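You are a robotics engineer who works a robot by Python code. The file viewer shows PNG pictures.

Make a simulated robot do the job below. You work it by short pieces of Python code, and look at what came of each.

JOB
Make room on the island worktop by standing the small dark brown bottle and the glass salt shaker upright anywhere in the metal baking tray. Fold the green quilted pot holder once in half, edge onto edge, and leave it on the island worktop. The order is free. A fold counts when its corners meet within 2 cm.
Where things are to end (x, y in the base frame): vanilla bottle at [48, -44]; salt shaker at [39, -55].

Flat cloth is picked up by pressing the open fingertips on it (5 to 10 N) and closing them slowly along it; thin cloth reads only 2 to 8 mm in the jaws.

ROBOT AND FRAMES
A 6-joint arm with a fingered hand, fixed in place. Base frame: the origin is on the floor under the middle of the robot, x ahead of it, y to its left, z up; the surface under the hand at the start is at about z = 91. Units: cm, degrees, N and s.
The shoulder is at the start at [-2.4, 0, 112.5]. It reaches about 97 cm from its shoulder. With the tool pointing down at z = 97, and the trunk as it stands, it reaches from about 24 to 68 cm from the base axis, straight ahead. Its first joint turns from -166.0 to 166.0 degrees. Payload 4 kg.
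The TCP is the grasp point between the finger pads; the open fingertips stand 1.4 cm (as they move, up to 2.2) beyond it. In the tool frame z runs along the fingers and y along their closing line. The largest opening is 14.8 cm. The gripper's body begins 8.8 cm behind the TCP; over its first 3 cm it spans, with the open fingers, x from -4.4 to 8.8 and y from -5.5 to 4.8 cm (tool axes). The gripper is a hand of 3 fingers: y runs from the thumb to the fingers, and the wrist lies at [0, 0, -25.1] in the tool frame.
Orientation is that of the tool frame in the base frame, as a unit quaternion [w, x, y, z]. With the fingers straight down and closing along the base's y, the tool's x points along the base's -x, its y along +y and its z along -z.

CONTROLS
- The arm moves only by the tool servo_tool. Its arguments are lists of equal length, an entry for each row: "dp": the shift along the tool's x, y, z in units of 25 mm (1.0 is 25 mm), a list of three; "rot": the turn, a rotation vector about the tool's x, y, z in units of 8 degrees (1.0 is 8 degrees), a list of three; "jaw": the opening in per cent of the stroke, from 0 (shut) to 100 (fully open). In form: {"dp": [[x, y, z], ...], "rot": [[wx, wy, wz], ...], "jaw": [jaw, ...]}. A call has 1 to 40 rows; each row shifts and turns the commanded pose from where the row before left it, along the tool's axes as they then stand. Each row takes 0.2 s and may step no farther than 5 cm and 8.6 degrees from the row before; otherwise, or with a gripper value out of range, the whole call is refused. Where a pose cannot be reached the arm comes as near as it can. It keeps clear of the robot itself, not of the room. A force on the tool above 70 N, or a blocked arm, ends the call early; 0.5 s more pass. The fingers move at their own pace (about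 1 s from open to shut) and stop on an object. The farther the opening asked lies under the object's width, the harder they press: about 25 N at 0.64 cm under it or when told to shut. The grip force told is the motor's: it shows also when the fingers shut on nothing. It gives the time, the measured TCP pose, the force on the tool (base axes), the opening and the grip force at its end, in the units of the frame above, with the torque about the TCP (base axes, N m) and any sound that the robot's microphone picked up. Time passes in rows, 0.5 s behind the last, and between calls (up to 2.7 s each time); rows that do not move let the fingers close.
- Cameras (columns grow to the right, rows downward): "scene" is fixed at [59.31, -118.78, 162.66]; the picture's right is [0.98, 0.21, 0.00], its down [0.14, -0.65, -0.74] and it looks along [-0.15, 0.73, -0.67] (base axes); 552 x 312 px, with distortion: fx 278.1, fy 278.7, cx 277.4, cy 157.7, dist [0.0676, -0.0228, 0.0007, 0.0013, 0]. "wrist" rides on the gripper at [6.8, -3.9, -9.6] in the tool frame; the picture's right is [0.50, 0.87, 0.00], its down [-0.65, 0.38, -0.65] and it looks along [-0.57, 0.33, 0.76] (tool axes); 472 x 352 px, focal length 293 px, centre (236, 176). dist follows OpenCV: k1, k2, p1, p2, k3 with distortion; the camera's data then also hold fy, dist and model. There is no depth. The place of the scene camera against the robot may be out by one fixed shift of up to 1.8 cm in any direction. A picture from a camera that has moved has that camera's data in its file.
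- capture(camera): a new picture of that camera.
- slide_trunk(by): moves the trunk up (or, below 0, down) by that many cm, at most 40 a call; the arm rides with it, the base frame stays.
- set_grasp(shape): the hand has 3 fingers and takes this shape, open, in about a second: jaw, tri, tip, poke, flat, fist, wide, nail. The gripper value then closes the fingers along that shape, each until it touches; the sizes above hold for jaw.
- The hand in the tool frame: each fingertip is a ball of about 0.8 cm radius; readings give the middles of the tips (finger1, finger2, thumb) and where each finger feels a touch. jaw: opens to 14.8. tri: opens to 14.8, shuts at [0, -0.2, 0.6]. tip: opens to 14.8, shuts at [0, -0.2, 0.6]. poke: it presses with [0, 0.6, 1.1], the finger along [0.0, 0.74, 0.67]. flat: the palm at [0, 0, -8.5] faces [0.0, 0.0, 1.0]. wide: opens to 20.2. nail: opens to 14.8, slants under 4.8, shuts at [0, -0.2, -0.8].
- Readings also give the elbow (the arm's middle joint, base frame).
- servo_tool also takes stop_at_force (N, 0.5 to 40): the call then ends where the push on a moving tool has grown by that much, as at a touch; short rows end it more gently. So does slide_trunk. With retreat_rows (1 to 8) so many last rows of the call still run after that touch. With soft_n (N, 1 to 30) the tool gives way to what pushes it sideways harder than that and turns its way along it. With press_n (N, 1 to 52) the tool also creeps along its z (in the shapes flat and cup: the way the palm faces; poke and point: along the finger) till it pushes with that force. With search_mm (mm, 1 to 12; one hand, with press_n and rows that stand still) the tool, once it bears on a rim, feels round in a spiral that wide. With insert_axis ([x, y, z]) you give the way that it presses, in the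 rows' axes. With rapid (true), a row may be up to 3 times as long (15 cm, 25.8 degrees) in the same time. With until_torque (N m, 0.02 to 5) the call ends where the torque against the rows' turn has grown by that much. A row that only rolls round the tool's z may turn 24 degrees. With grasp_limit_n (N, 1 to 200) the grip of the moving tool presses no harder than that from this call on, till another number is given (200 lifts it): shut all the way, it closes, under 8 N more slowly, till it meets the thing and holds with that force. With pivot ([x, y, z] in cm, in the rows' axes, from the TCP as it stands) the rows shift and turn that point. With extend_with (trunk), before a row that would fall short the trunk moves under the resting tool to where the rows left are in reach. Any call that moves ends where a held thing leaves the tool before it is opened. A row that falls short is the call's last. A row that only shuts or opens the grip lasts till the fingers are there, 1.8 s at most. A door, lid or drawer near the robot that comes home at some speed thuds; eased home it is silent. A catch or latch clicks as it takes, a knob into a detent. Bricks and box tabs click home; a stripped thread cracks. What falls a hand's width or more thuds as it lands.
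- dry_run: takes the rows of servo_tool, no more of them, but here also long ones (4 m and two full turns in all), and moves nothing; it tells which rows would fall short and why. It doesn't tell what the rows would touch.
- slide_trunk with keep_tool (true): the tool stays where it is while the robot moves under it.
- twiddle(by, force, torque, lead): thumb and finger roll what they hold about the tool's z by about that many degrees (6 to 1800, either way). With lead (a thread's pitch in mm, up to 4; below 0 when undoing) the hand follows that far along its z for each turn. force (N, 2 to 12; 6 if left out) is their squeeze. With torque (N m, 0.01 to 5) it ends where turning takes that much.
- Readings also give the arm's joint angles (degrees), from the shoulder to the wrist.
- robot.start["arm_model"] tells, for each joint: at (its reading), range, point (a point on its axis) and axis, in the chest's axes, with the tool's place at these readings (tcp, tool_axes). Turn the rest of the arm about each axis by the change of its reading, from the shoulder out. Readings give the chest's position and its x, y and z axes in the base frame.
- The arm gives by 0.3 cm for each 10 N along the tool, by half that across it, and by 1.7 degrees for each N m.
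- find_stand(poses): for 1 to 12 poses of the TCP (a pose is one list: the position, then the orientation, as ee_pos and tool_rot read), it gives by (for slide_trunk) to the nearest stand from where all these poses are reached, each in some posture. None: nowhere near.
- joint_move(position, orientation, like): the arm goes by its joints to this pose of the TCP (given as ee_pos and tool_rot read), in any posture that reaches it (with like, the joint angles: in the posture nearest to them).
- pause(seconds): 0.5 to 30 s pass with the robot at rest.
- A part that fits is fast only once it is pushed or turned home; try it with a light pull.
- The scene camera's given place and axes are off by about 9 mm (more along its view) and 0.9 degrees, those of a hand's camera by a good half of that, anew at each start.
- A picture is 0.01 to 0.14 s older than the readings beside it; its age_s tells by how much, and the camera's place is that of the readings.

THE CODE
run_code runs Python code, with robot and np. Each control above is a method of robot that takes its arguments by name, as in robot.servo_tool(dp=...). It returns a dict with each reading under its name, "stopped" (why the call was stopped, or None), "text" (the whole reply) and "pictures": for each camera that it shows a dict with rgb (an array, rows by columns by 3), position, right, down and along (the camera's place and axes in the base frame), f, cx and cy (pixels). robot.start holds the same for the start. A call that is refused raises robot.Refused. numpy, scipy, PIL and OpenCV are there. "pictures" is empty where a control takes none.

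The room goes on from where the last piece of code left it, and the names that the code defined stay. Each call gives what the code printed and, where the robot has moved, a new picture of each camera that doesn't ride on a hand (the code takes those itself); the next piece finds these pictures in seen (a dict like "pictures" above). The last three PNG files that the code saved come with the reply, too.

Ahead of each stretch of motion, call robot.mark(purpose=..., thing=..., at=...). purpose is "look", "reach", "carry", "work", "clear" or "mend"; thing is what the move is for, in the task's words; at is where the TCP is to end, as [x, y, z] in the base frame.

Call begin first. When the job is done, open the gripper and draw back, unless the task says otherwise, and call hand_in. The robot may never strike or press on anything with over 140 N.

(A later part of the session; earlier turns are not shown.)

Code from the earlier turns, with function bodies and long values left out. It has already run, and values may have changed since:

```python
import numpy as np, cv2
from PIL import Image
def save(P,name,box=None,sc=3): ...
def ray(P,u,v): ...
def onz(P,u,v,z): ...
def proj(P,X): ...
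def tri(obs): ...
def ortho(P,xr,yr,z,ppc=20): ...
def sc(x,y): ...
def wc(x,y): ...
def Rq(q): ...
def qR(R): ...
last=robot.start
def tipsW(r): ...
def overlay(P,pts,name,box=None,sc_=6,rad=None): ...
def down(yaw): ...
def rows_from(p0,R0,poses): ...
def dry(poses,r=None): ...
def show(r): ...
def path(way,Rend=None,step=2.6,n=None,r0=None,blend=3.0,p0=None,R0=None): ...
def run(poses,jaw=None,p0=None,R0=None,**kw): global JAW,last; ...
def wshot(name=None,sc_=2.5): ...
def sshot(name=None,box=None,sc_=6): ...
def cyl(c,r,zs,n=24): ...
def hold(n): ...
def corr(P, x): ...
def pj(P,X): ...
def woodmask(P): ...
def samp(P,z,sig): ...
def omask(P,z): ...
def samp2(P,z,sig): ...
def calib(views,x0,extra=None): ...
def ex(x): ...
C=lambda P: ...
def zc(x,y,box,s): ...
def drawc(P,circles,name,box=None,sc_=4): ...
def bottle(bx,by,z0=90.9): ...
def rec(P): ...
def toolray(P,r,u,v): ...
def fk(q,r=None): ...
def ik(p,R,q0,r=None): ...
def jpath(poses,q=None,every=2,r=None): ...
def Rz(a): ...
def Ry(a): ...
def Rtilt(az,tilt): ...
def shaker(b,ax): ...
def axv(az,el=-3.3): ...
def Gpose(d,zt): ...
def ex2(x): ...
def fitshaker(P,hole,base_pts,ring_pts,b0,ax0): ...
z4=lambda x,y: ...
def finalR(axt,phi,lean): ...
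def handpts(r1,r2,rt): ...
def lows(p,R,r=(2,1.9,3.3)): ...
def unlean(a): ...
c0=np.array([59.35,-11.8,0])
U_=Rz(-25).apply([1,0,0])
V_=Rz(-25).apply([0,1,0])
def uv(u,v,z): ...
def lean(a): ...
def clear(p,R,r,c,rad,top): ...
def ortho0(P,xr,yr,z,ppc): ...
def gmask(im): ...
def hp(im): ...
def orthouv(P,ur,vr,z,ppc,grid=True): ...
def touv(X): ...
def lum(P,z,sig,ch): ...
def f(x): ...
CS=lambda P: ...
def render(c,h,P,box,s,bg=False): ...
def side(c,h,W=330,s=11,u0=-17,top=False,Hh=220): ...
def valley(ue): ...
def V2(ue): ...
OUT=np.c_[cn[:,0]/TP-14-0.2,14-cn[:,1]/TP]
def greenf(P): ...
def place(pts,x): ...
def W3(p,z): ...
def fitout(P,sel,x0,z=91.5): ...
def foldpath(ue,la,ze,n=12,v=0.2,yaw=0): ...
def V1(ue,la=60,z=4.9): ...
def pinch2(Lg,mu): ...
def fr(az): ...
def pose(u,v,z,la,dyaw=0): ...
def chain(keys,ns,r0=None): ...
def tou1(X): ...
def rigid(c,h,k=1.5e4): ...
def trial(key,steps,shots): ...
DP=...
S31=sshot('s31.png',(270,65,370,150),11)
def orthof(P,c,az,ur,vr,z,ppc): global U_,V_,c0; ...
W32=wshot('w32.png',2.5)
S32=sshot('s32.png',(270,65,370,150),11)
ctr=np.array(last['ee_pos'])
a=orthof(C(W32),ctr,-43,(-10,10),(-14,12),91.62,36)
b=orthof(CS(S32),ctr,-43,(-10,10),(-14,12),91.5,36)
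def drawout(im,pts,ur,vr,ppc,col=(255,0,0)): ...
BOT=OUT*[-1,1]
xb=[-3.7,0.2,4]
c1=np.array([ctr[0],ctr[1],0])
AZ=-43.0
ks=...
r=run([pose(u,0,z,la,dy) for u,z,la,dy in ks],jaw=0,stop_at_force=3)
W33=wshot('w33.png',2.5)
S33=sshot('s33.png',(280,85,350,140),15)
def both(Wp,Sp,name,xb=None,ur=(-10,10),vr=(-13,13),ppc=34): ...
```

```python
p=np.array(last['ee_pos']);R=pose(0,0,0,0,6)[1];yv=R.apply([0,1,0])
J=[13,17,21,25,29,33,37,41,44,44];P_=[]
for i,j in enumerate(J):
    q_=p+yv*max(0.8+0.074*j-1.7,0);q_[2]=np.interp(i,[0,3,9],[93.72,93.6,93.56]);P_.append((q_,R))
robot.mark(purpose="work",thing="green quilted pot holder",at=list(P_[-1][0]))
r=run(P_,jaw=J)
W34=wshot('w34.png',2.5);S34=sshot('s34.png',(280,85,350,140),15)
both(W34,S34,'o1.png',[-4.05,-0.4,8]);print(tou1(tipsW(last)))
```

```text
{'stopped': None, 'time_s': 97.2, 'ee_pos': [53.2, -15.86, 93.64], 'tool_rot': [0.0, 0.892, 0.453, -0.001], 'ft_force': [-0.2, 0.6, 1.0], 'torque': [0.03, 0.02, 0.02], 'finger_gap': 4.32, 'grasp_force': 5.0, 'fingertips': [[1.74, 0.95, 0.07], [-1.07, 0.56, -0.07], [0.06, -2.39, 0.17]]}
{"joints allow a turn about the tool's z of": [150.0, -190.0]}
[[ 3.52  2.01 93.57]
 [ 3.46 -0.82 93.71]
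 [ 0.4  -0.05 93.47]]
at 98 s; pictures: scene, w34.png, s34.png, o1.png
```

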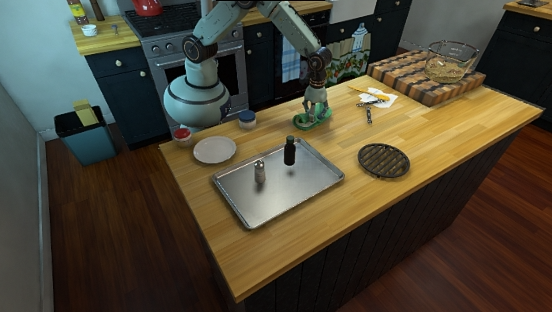

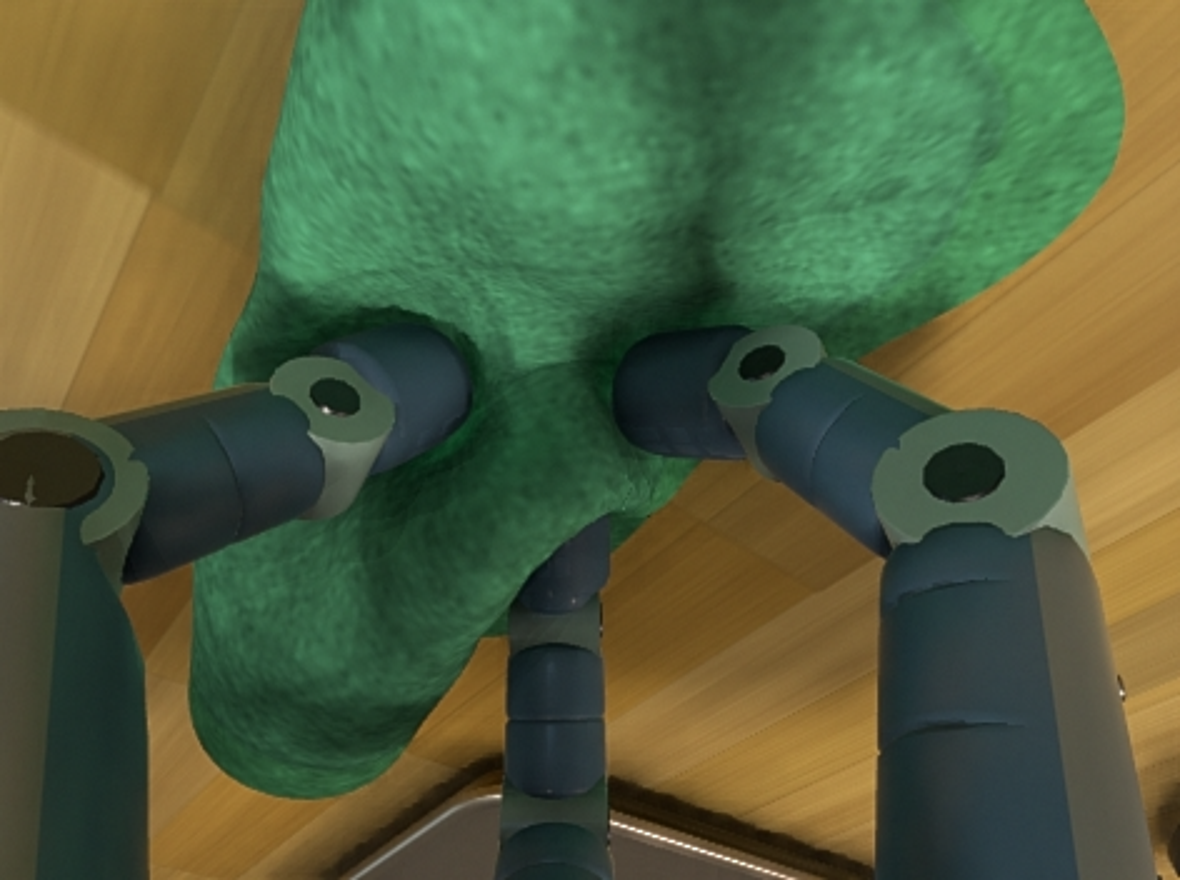

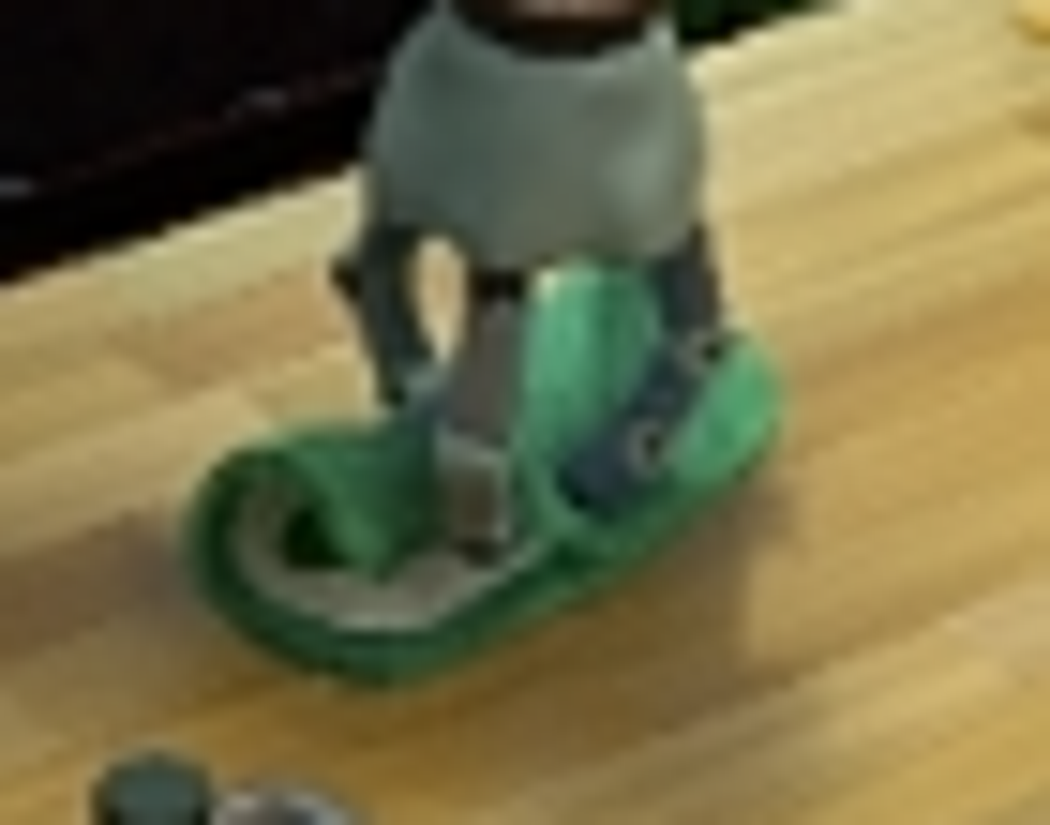

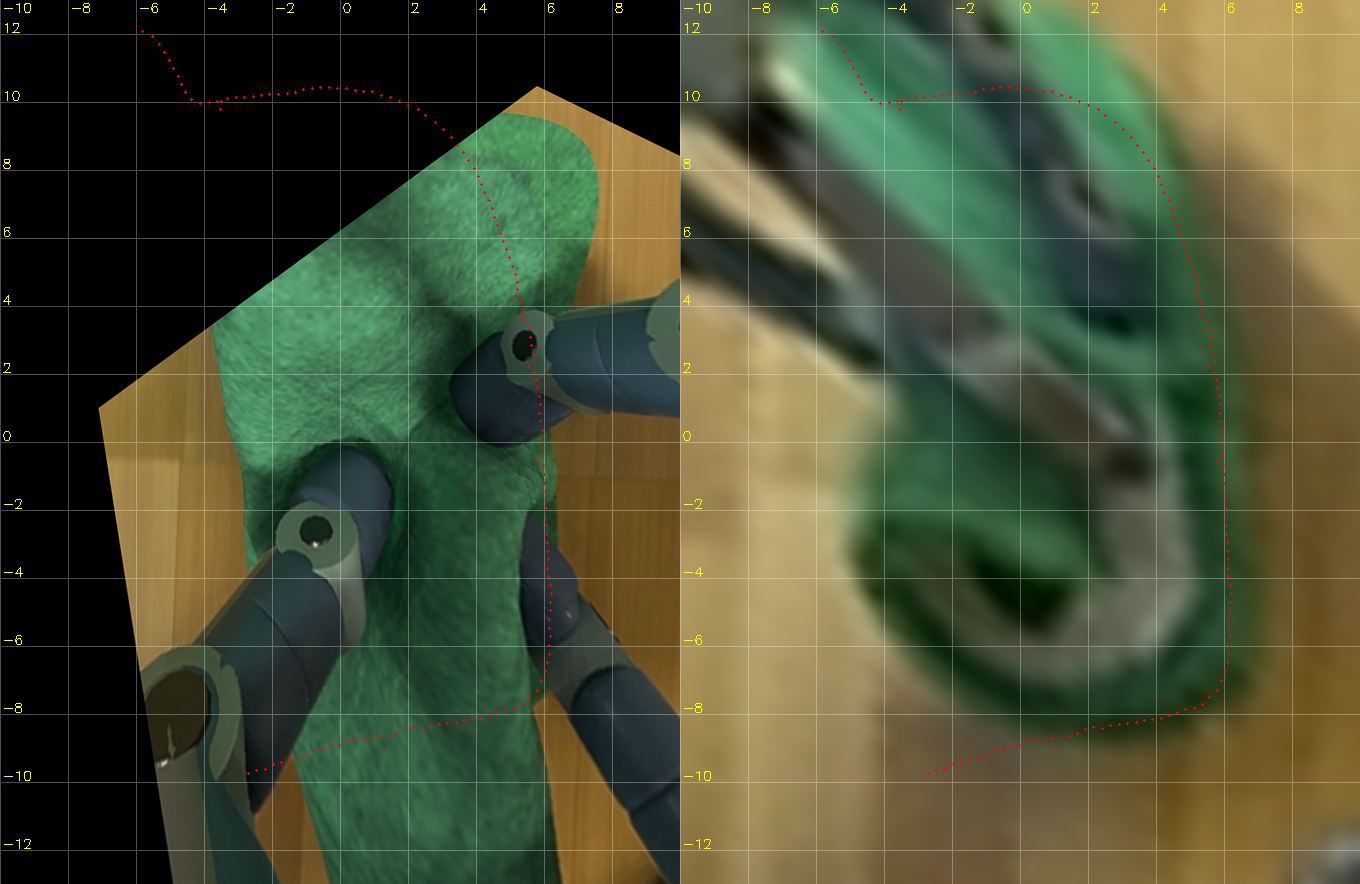

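```python
W35=wshot('w35.png',2.5);S35=sshot('s35.png',(280,85,350,140),15)
both(W35,S35,'o1.png',[-4.05,-0.4,8])
print(robot.dry_run(dp=[[0,0,0]],rot=[[0,0,0]],jaw=[44])['text'])
```

```text
every row is in reach
fingertips at the last pose, as now bent (base frame): [[55.6, -14.9, 93.0], [53.1, -17.7, 93.0], [51.1, -14.4, 93.0]]
at 98 s; pictures: scene, w35.png, s35.png, o1.png
```

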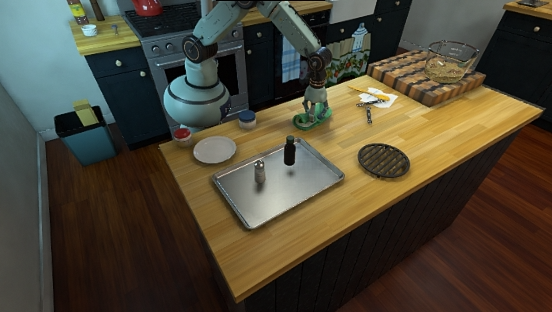

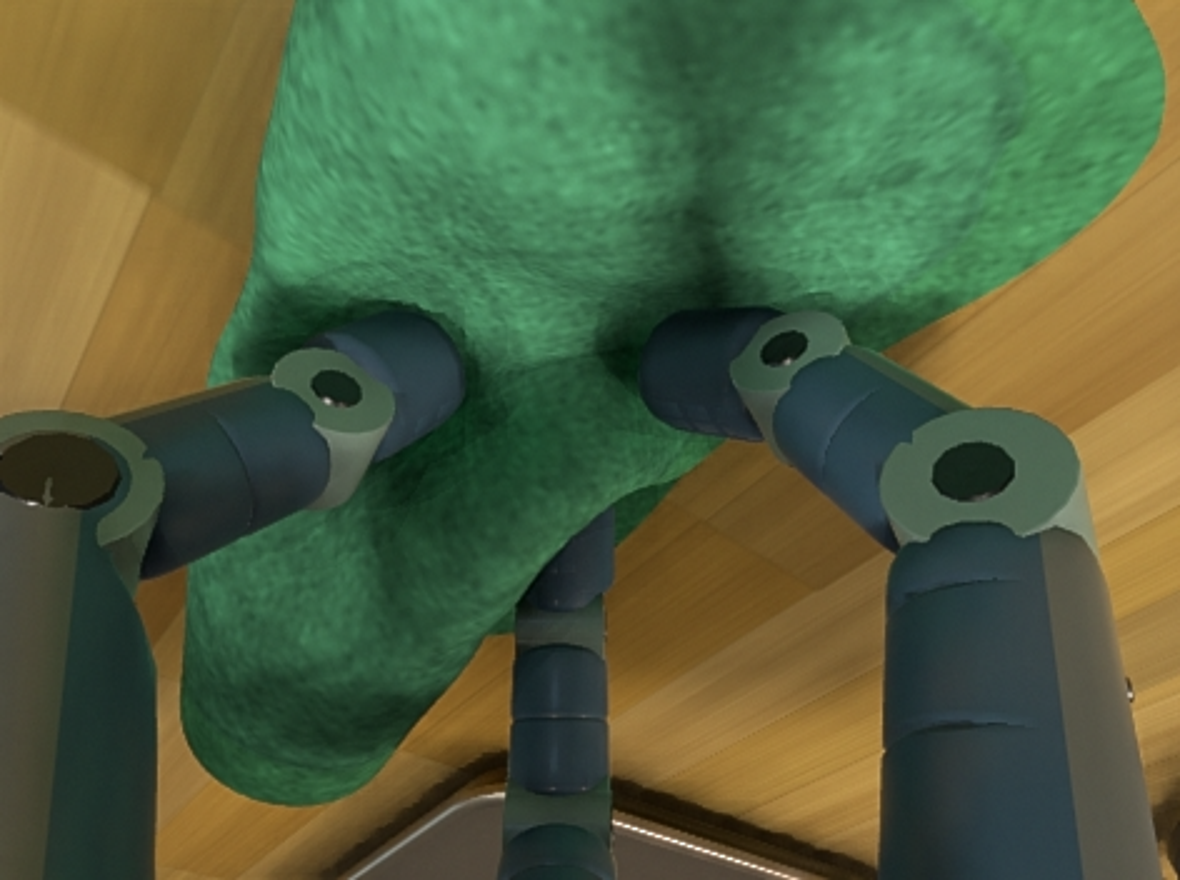

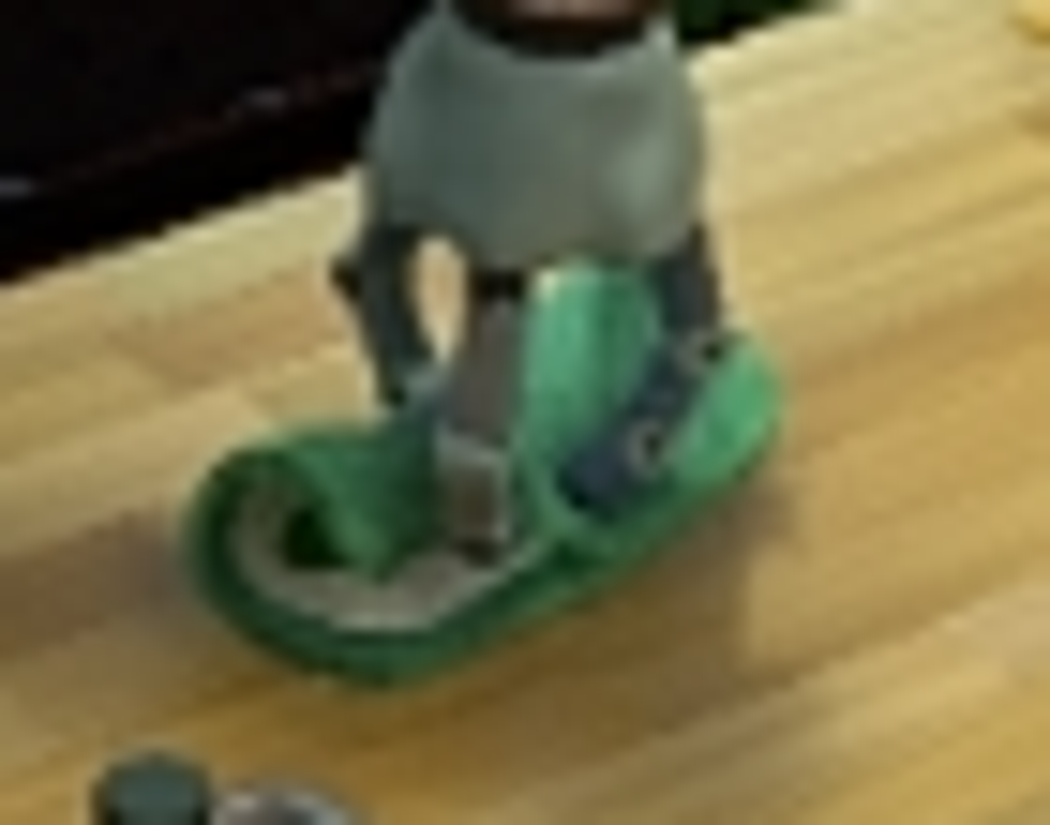

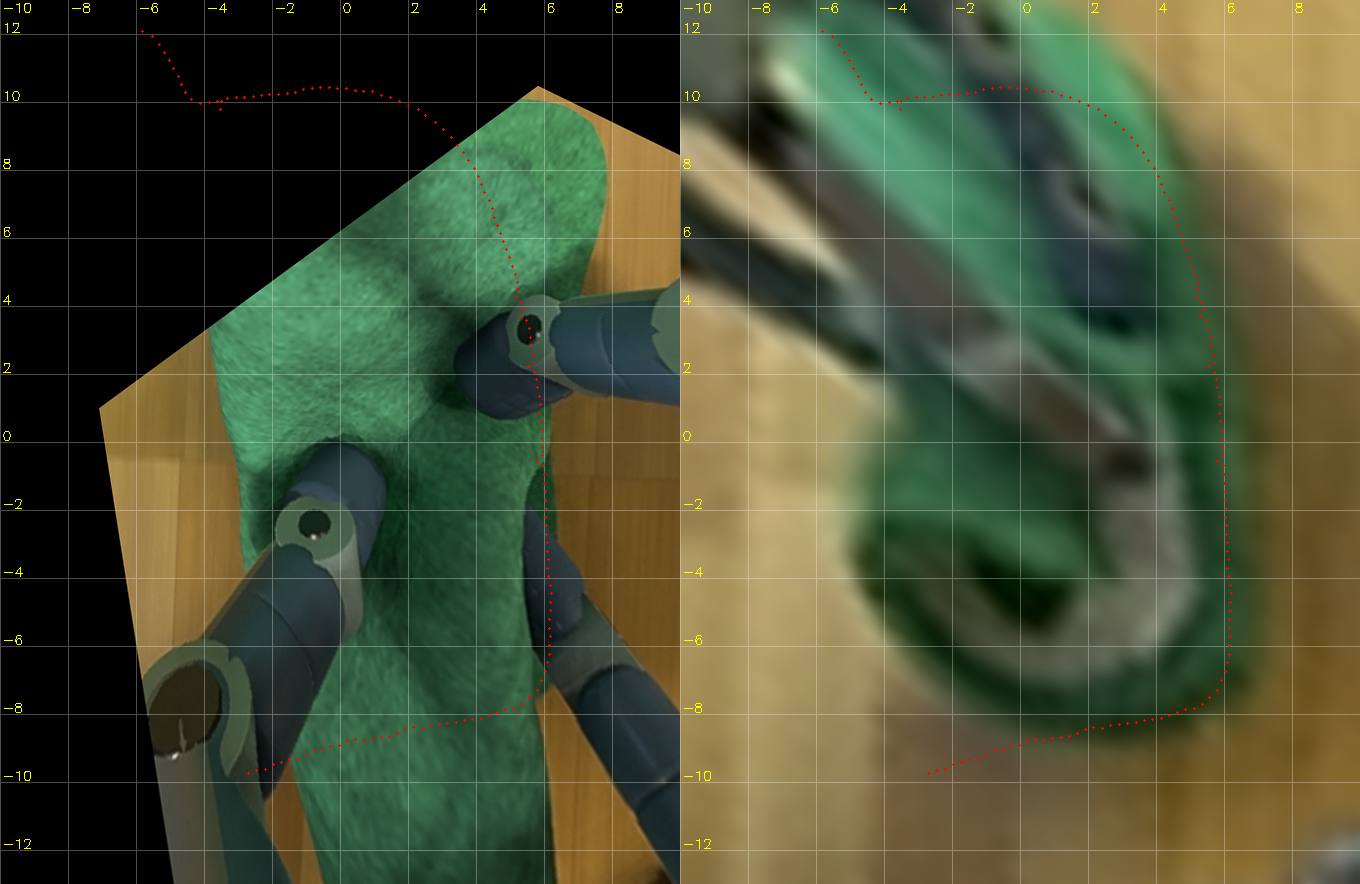

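```python
r=robot.pause(seconds=0.6);last=r;print(r['text']);print(tou1(tipsW(last)))
W36=wshot('w36.png',2.5);S36=sshot('s36.png',(285,95,340,135),22)
```

```text
time_s: 98.4
ee_pos: [53.2, -15.87, 93.68]
tool_rot: [0.0, 0.892, 0.453, -0.001]
ft_force: [-0.4, -0.7, 2.4]
mean force: [0.18, -0.3, 2.8]
torque: [0.04, 0.02, -0.03]
finger_gap: 3.49
grasp_force: 0.6
shape: jaw
fingertips: [[2.24, 1.27, 0.51], [-1.73, 1.01, 0.66], [-0.07, -2.62, 0.53]]
joint angles: [16.4, 36.0, 0.0, 85.2, 2.8, 51.5, 18.1]
elbow: [24.87, -7.33, 137.24]
trunk travel left (down, up): [-27.5, 4.2]
chest position: [-5.43, -0.04, 113.0]
chest axes: [[0.9912, 0.0, -0.1321], [0.0, 1.0, 0.0], [0.1321, 0.0, 0.9912]]
[[ 3.78  2.54 93.16]
 [ 3.99 -1.43 93.02]
 [ 0.19 -0.22 93.15]]
at 98 s; pictures: scene, w36.png, s36.png
```

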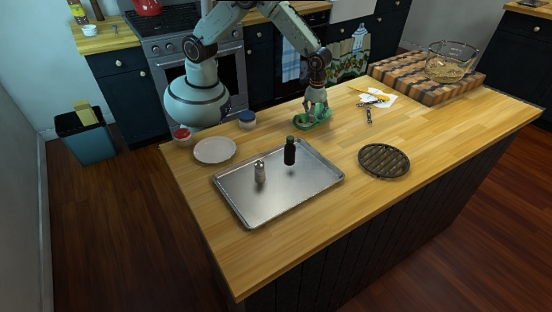

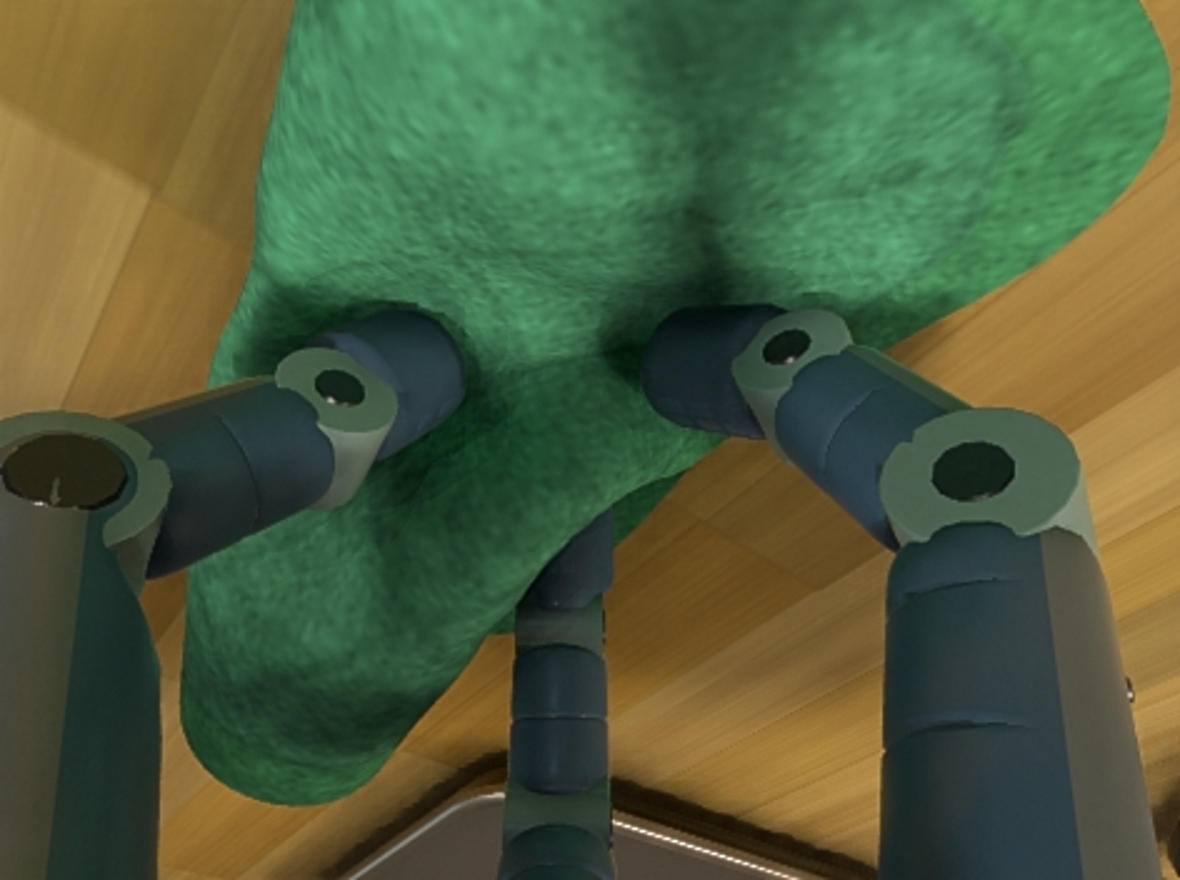

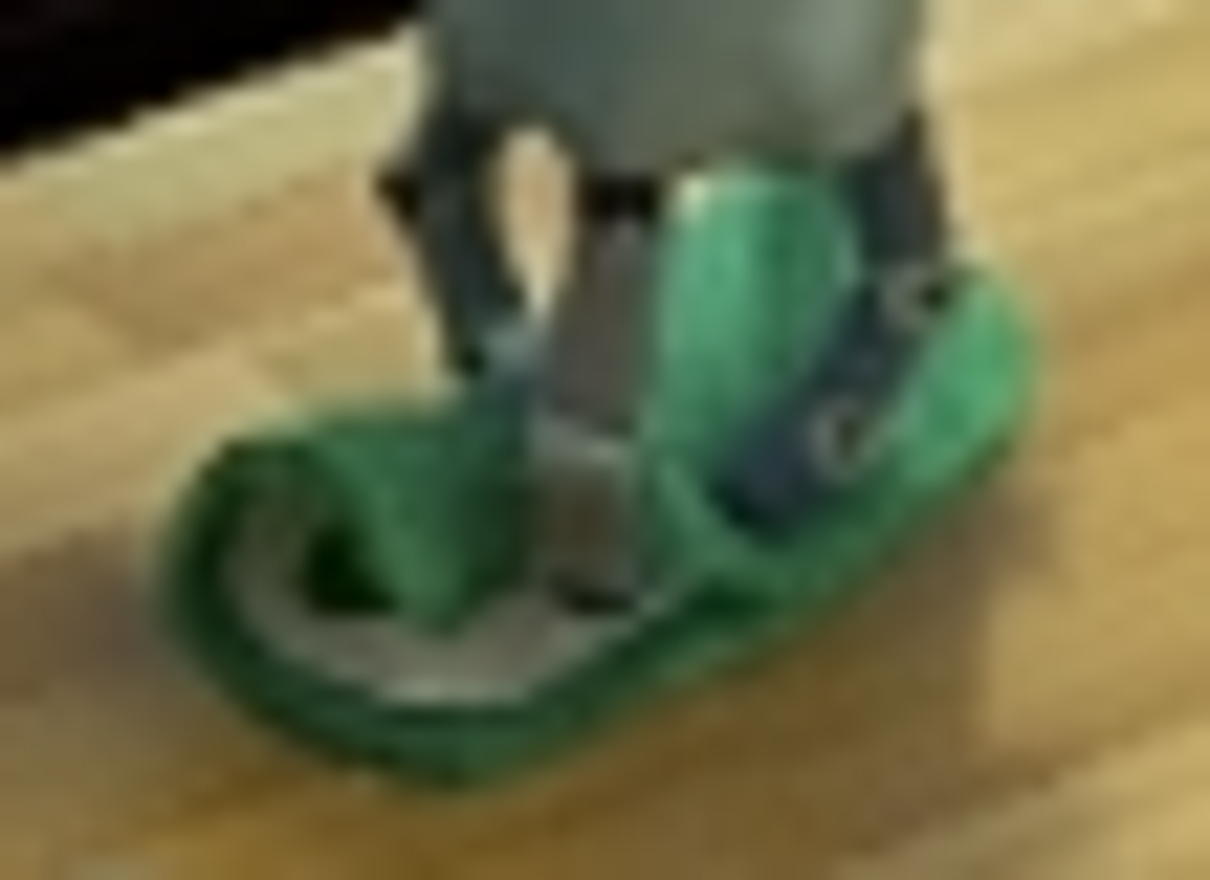

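```python
W37=wshot('w37',2)
S37=sshot('s37',(280,85,350,140),15)
print(last['text'] if isinstance(last,dict) and 'text' in last else last)
import inspect
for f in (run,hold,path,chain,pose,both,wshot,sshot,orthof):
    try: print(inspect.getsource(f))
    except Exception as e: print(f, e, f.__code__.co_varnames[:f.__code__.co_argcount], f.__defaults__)
```

```text
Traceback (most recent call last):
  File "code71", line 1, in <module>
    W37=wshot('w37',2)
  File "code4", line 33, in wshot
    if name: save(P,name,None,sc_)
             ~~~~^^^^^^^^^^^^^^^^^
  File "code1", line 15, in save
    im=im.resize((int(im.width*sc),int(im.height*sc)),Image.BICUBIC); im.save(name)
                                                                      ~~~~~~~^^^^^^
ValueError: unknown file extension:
at 98 s; pictures: none, as the robot has not moved
```

```python
W37=wshot('w37.png',2)
S37=sshot('s37.png',(280,85,350,140),15)
print(last['text'] if isinstance(last,dict) and 'text' in last else last)
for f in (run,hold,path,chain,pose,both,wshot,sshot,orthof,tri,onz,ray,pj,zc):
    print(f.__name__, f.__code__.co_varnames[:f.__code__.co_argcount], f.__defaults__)
both(W37,S37,'b37.png',xb,(-12,14),(-13,14),25)
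```

```text
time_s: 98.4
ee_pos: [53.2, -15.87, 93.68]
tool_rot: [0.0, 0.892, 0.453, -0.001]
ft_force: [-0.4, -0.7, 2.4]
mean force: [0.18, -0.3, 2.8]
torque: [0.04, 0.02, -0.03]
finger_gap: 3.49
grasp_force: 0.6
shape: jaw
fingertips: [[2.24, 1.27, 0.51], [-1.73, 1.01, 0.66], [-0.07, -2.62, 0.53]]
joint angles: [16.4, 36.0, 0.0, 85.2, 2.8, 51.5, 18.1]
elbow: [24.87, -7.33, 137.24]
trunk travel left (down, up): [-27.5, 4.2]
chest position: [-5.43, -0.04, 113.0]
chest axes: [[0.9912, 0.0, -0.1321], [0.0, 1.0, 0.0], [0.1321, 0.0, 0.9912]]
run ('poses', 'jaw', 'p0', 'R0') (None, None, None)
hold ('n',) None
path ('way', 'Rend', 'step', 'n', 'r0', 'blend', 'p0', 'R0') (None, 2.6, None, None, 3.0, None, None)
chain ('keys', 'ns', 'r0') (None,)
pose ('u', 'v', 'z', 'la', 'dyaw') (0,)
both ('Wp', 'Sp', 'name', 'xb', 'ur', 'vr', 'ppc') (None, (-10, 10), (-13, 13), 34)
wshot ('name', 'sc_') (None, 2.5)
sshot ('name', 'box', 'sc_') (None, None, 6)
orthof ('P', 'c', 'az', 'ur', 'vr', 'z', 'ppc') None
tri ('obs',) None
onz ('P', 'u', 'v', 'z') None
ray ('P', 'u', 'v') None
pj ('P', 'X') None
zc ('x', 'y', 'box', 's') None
at 98 s; pictures: w37.png, s37.png, b37.png
```

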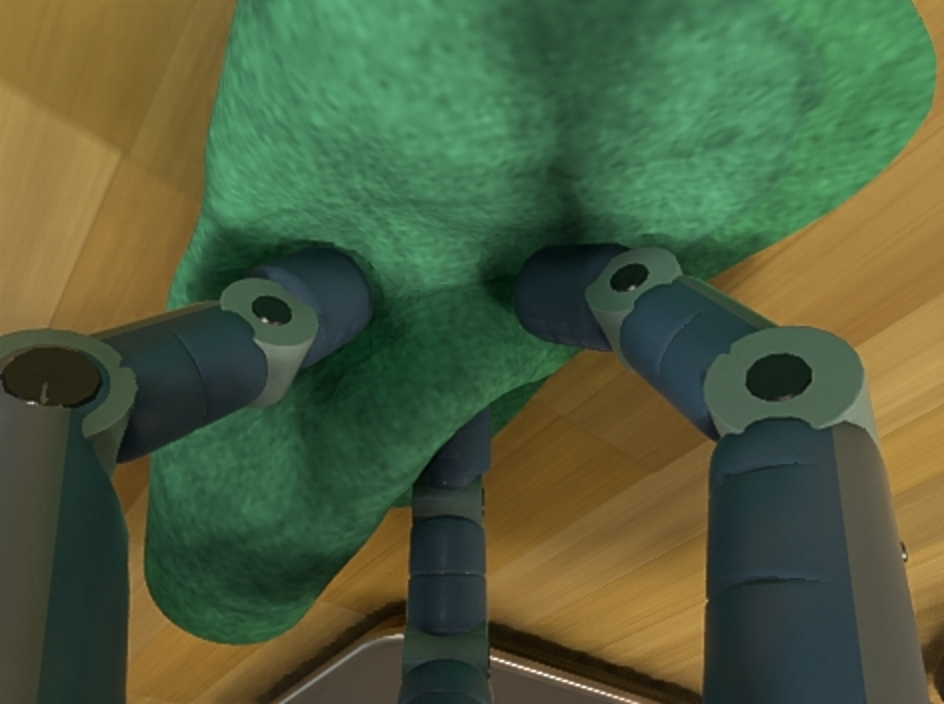

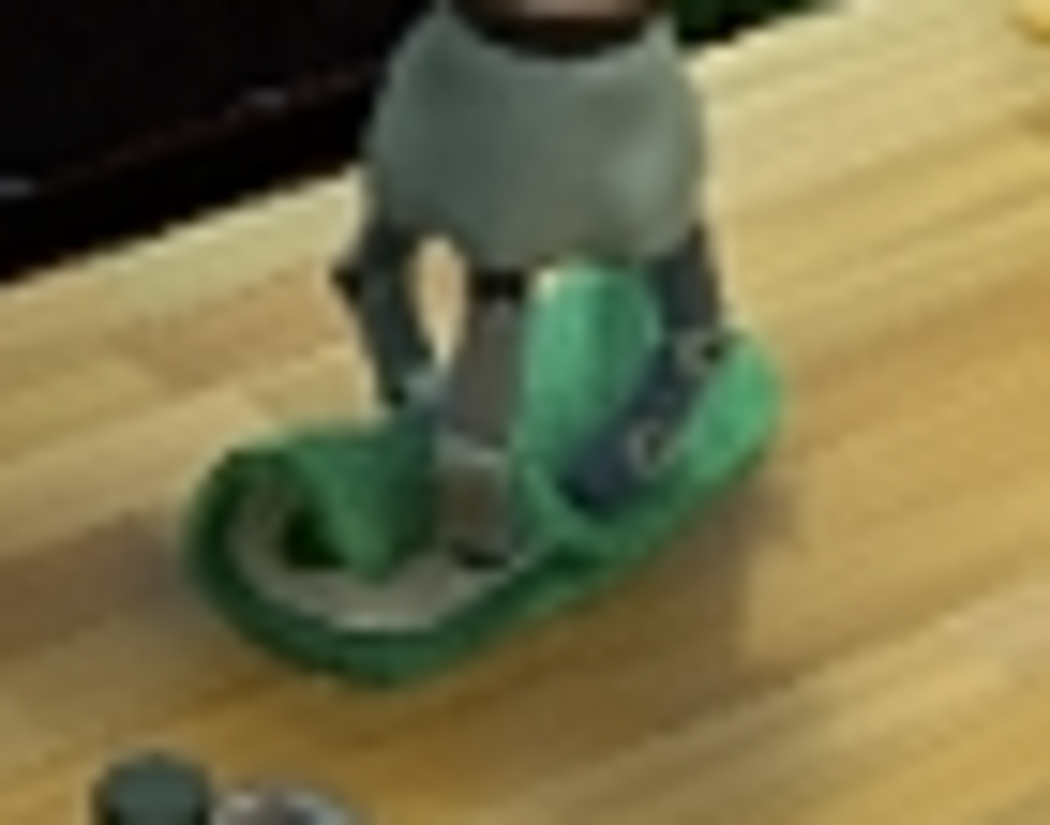

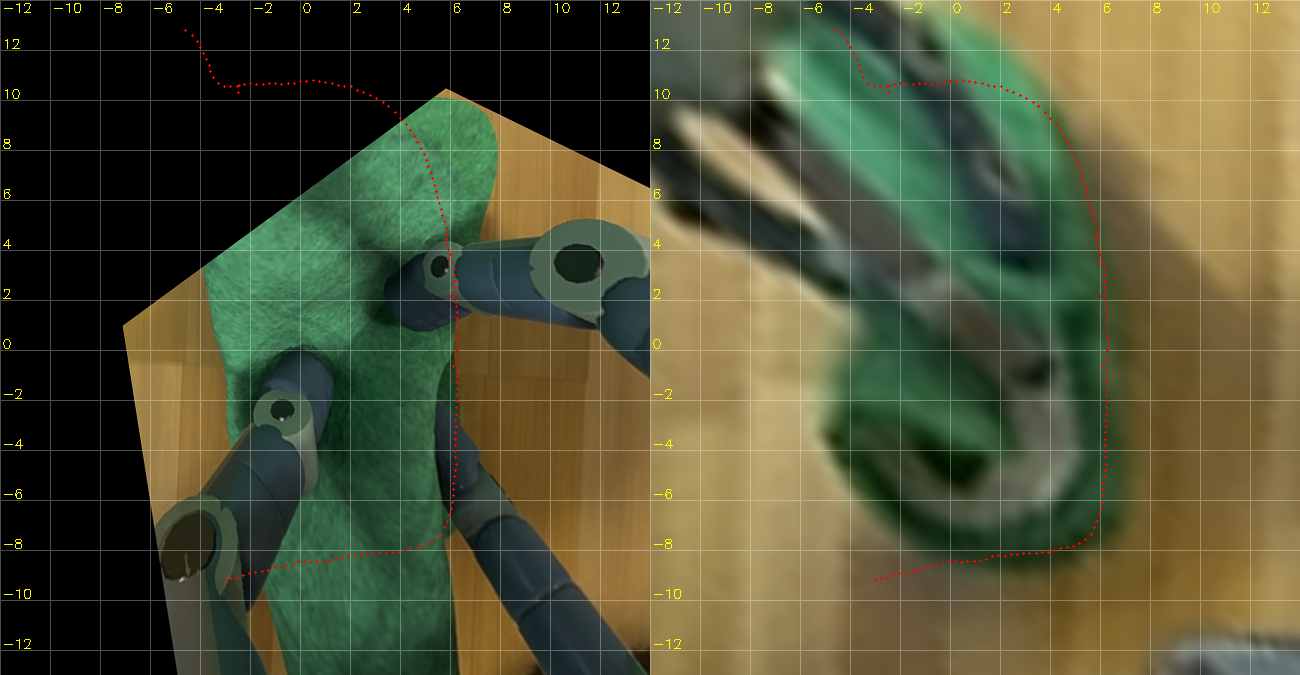

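```python
p0=np.array(last['ee_pos']); R0=pose(0,0,0,0,6)[1]
tgt=p0+np.array([0,0,2.8])
robot.mark(purpose='clear',thing='green quilted pot holder',at=[float(round(x,1)) for x in tgt])
poses=[(p0+np.array([0,0,dz]),R0) for dz in (0.3,0.7,1.1,1.5,1.95,2.4,2.8)]
r=run(poses,jaw=24)
print([np.round(tou1(t),2) for t in tipsW(last)])
W38=wshot('w38.png',2)
S38=sshot('s38.png',(280,85,350,140),15)
both(W38,S38,'b38.png',xb,(-12,14),(-13,14),25)
```

```text
{'stopped': 'stopped in row 7: the held thing left the tool; the commanded pose is now the measured one', 'time_s': 100.3, 'ee_pos': [53.19, -15.86, 96.0], 'tool_rot': [0.0, 0.891, 0.454, -0.001], 'ft_force': [-0.1, 0.7, 0.2], 'torque': [-0.01, -0.02, -0.01], 'finger_gap': 2.81, 'grasp_force': 0.0, 'fingertips': [[2.12, 1.19, 0.55], [-2.19, 1.27, 0.53], [0.01, -2.43, 0.59]]}
{"joints allow a turn about the tool's z of": [150.0, -190.0], 'stopped in row 7': 'the held thing left the tool; the commanded pose is now the measured one'}
[array([[ 3.69,  2.41, 95.45]]), array([[ 4.3 , -1.85, 95.47]]), array([[ 0.36, -0.12, 95.41]])]
at 101 s; pictures: scene, w38.png, s38.png, b38.png
```

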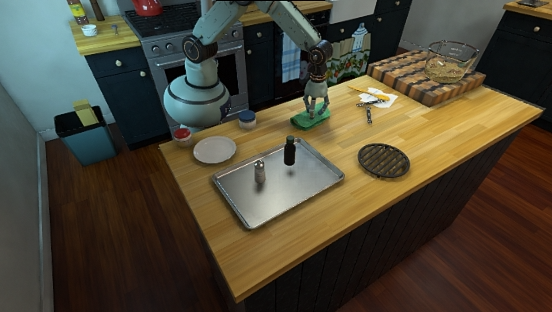

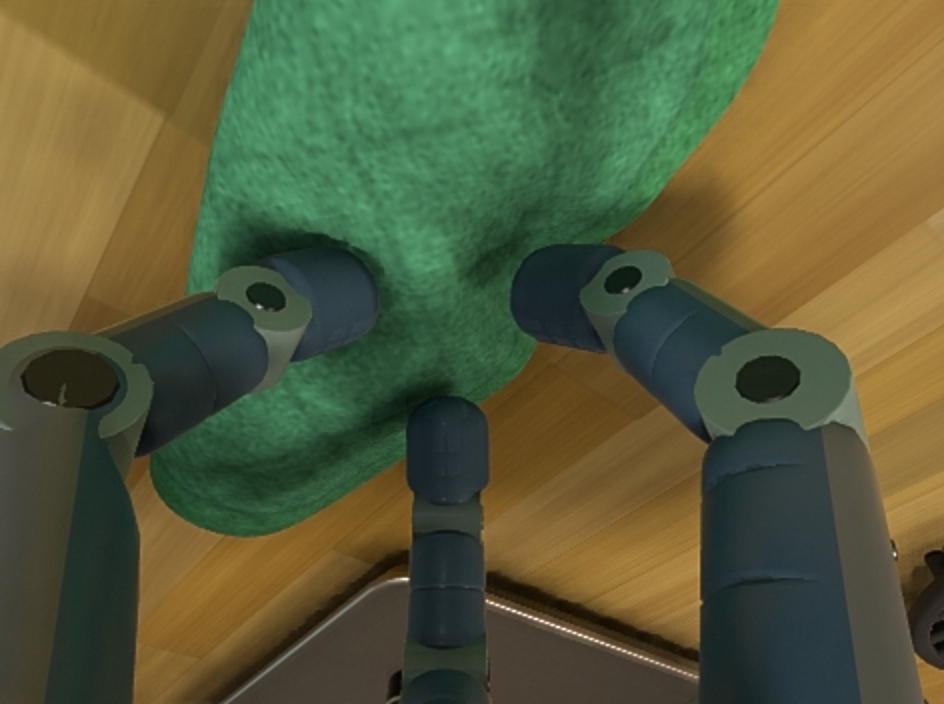

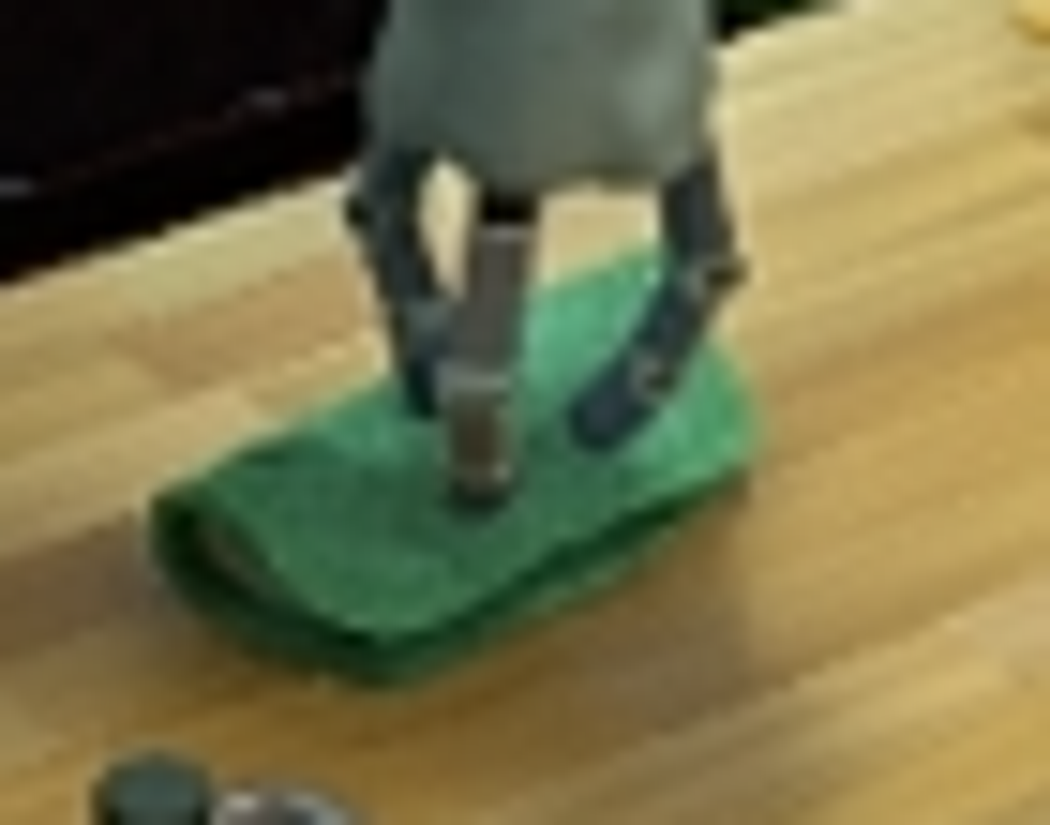

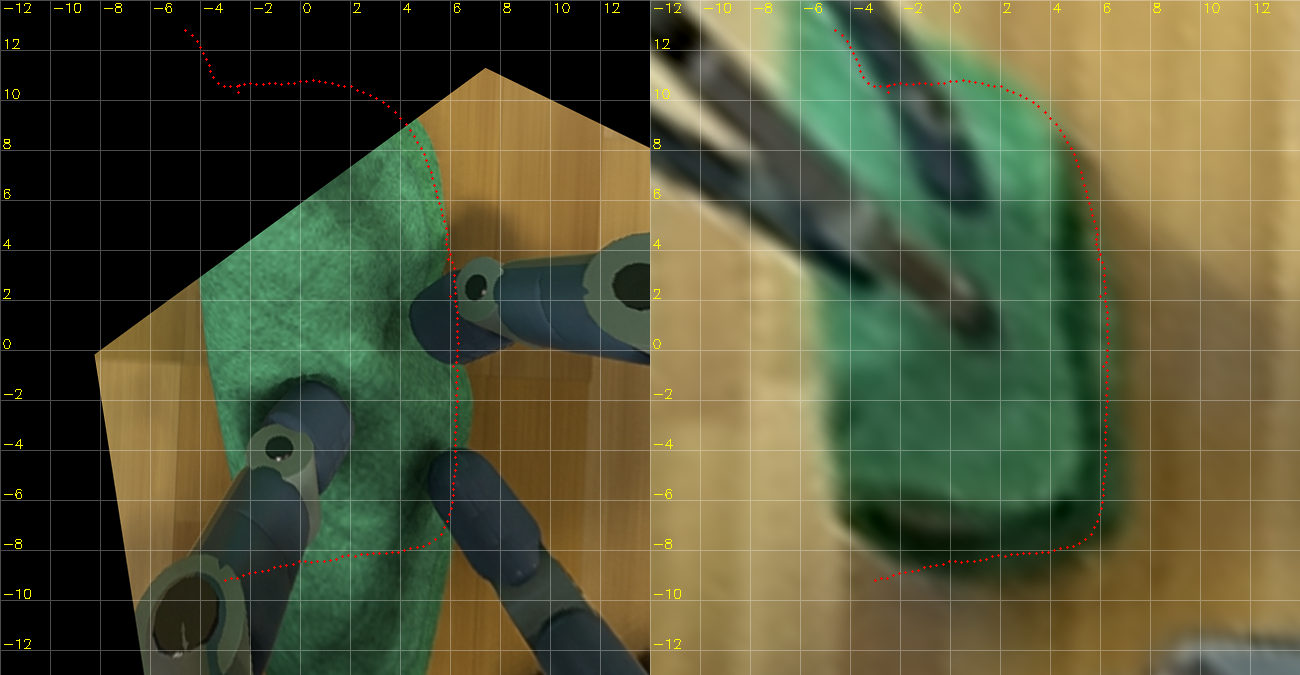

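```python
p0=np.array(last['ee_pos']); R0=pose(0,0,0,0,6)[1]
tgt=p0+np.array([0,0,4.0])
robot.mark(purpose='clear',thing='green quilted pot holder',at=[float(round(x,1)) for x in tgt])
poses=[(p0+np.array([0,0,dz]),R0) for dz in (0.5,1.1,1.8,2.5,3.3,4.0)]
r=run(poses,jaw=[22,22,24,36,50,62])
print([np.round(tou1(t),2) for t in tipsW(last)])
W39=wshot('w39.png',2)
S39=sshot('s39.png',(280,85,350,140),15)
both(W39,S39,'b39.png',xb,(-12,14),(-13,14),25)
```

```text
{'stopped': None, 'time_s': 102.3, 'ee_pos': [53.23, -15.97, 99.9], 'tool_rot': [0.0, 0.891, 0.454, 0.0], 'ft_force': [-0.3, 0.4, -0.5], 'torque': [0.0, 0.02, 0.01], 'finger_gap': 9.12, 'grasp_force': 0.1, 'fingertips': [[4.55, 2.76, 0.57], [-4.61, 2.65, 0.52], [0.08, -5.36, 0.59]]}
{"joints allow a turn about the tool's z of": [150.0, -190.0]}
[array([[ 5.06,  4.96, 99.33]]), array([[ 6.07, -4.14, 99.38]]), array([[-2.45, -0.46, 99.31]])]
at 102 s; pictures: scene, w39.png, s39.png, b39.png
```

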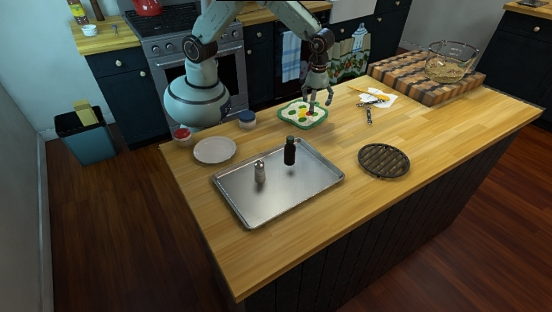

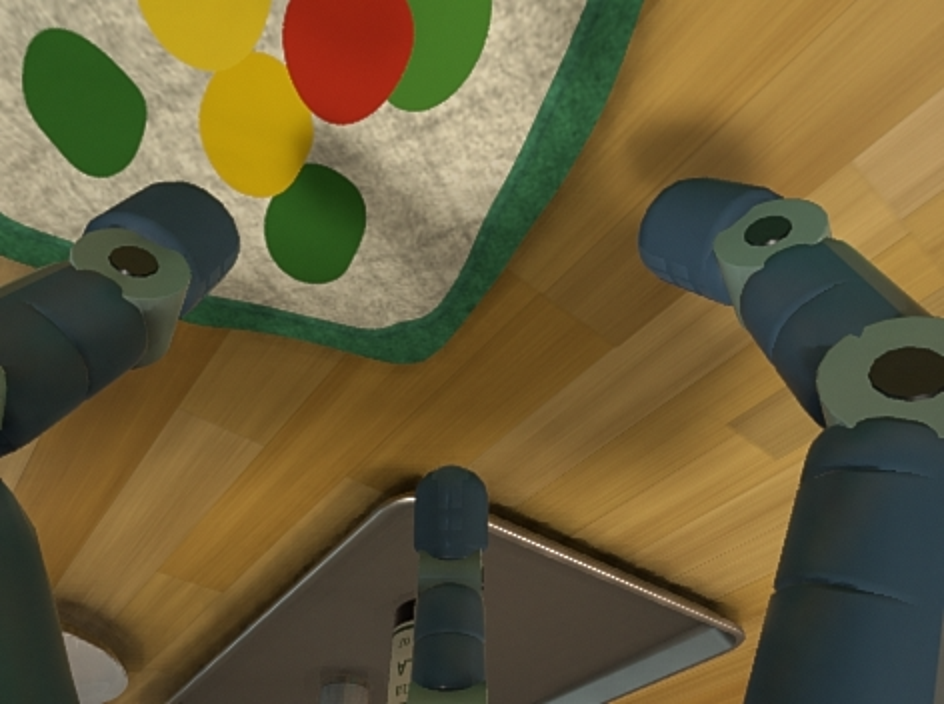

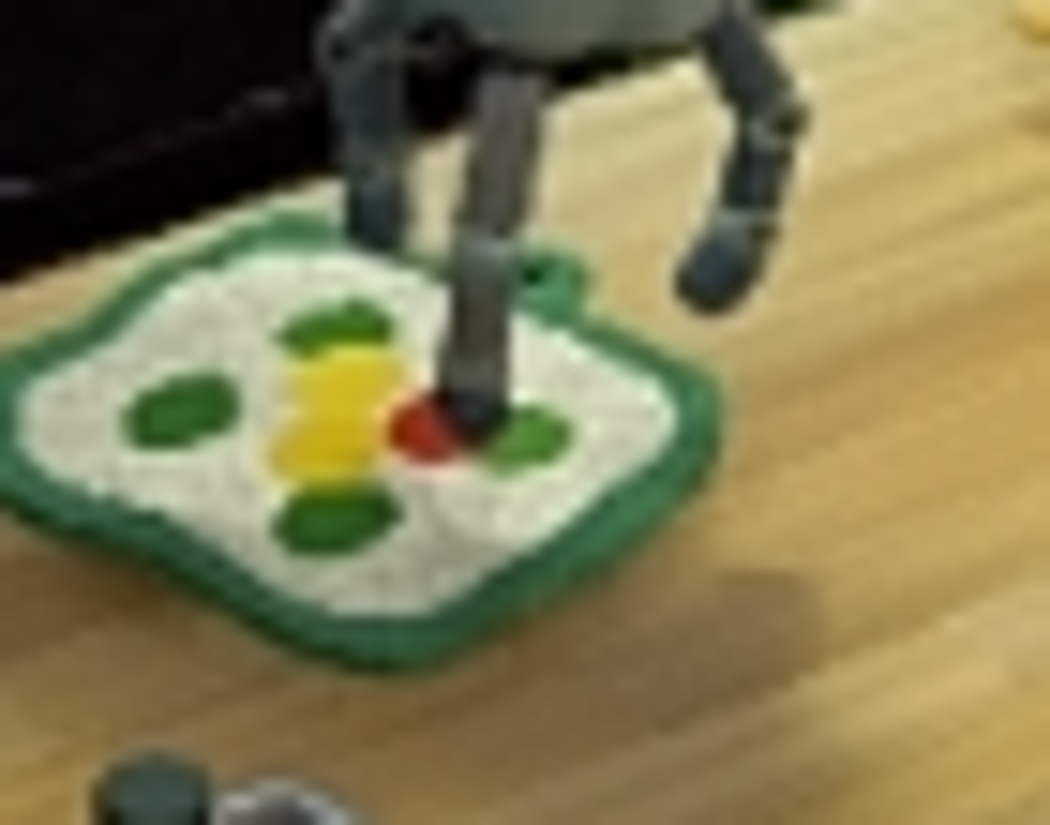

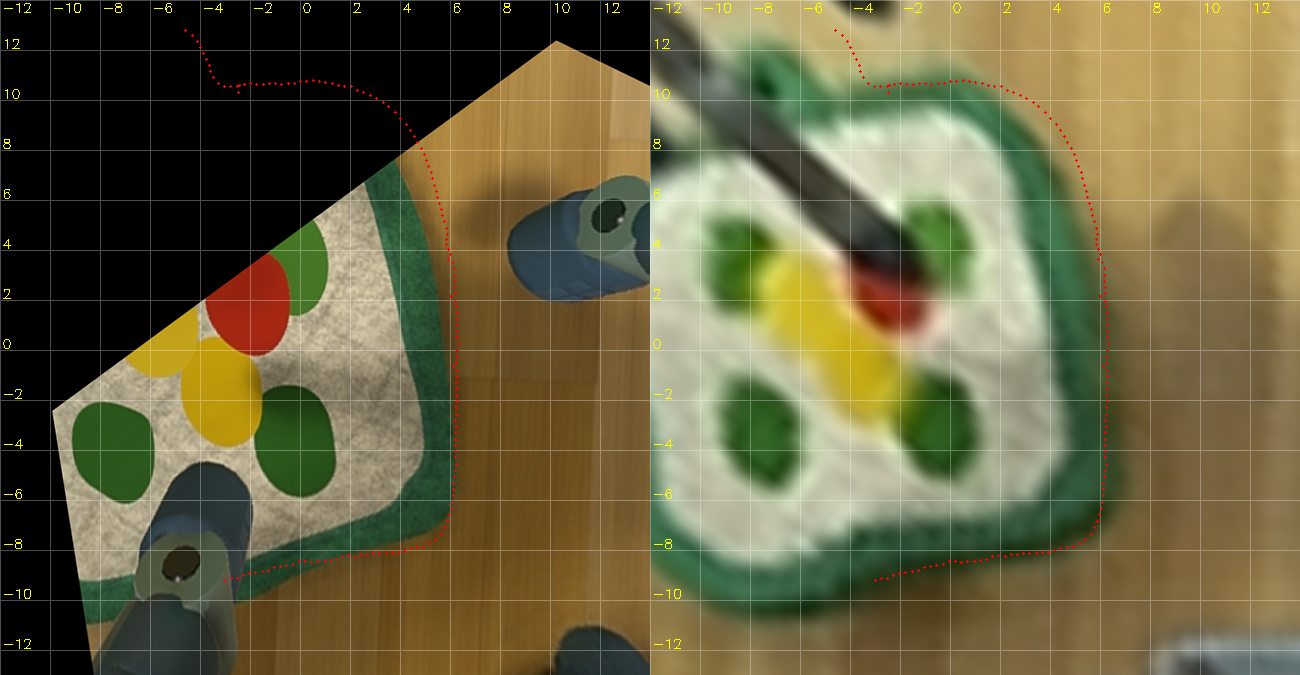

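```python
W40=wshot('w40.png',2)
S40=sshot('s40.png',(265,85,345,140),13)
both(W40,S40,'b40.png',xb,(-20,10),(-15,15),22)
print(last['time_s'])
```

```text
102.3
at 102 s; pictures: w40.png, s40.png, b40.png
```

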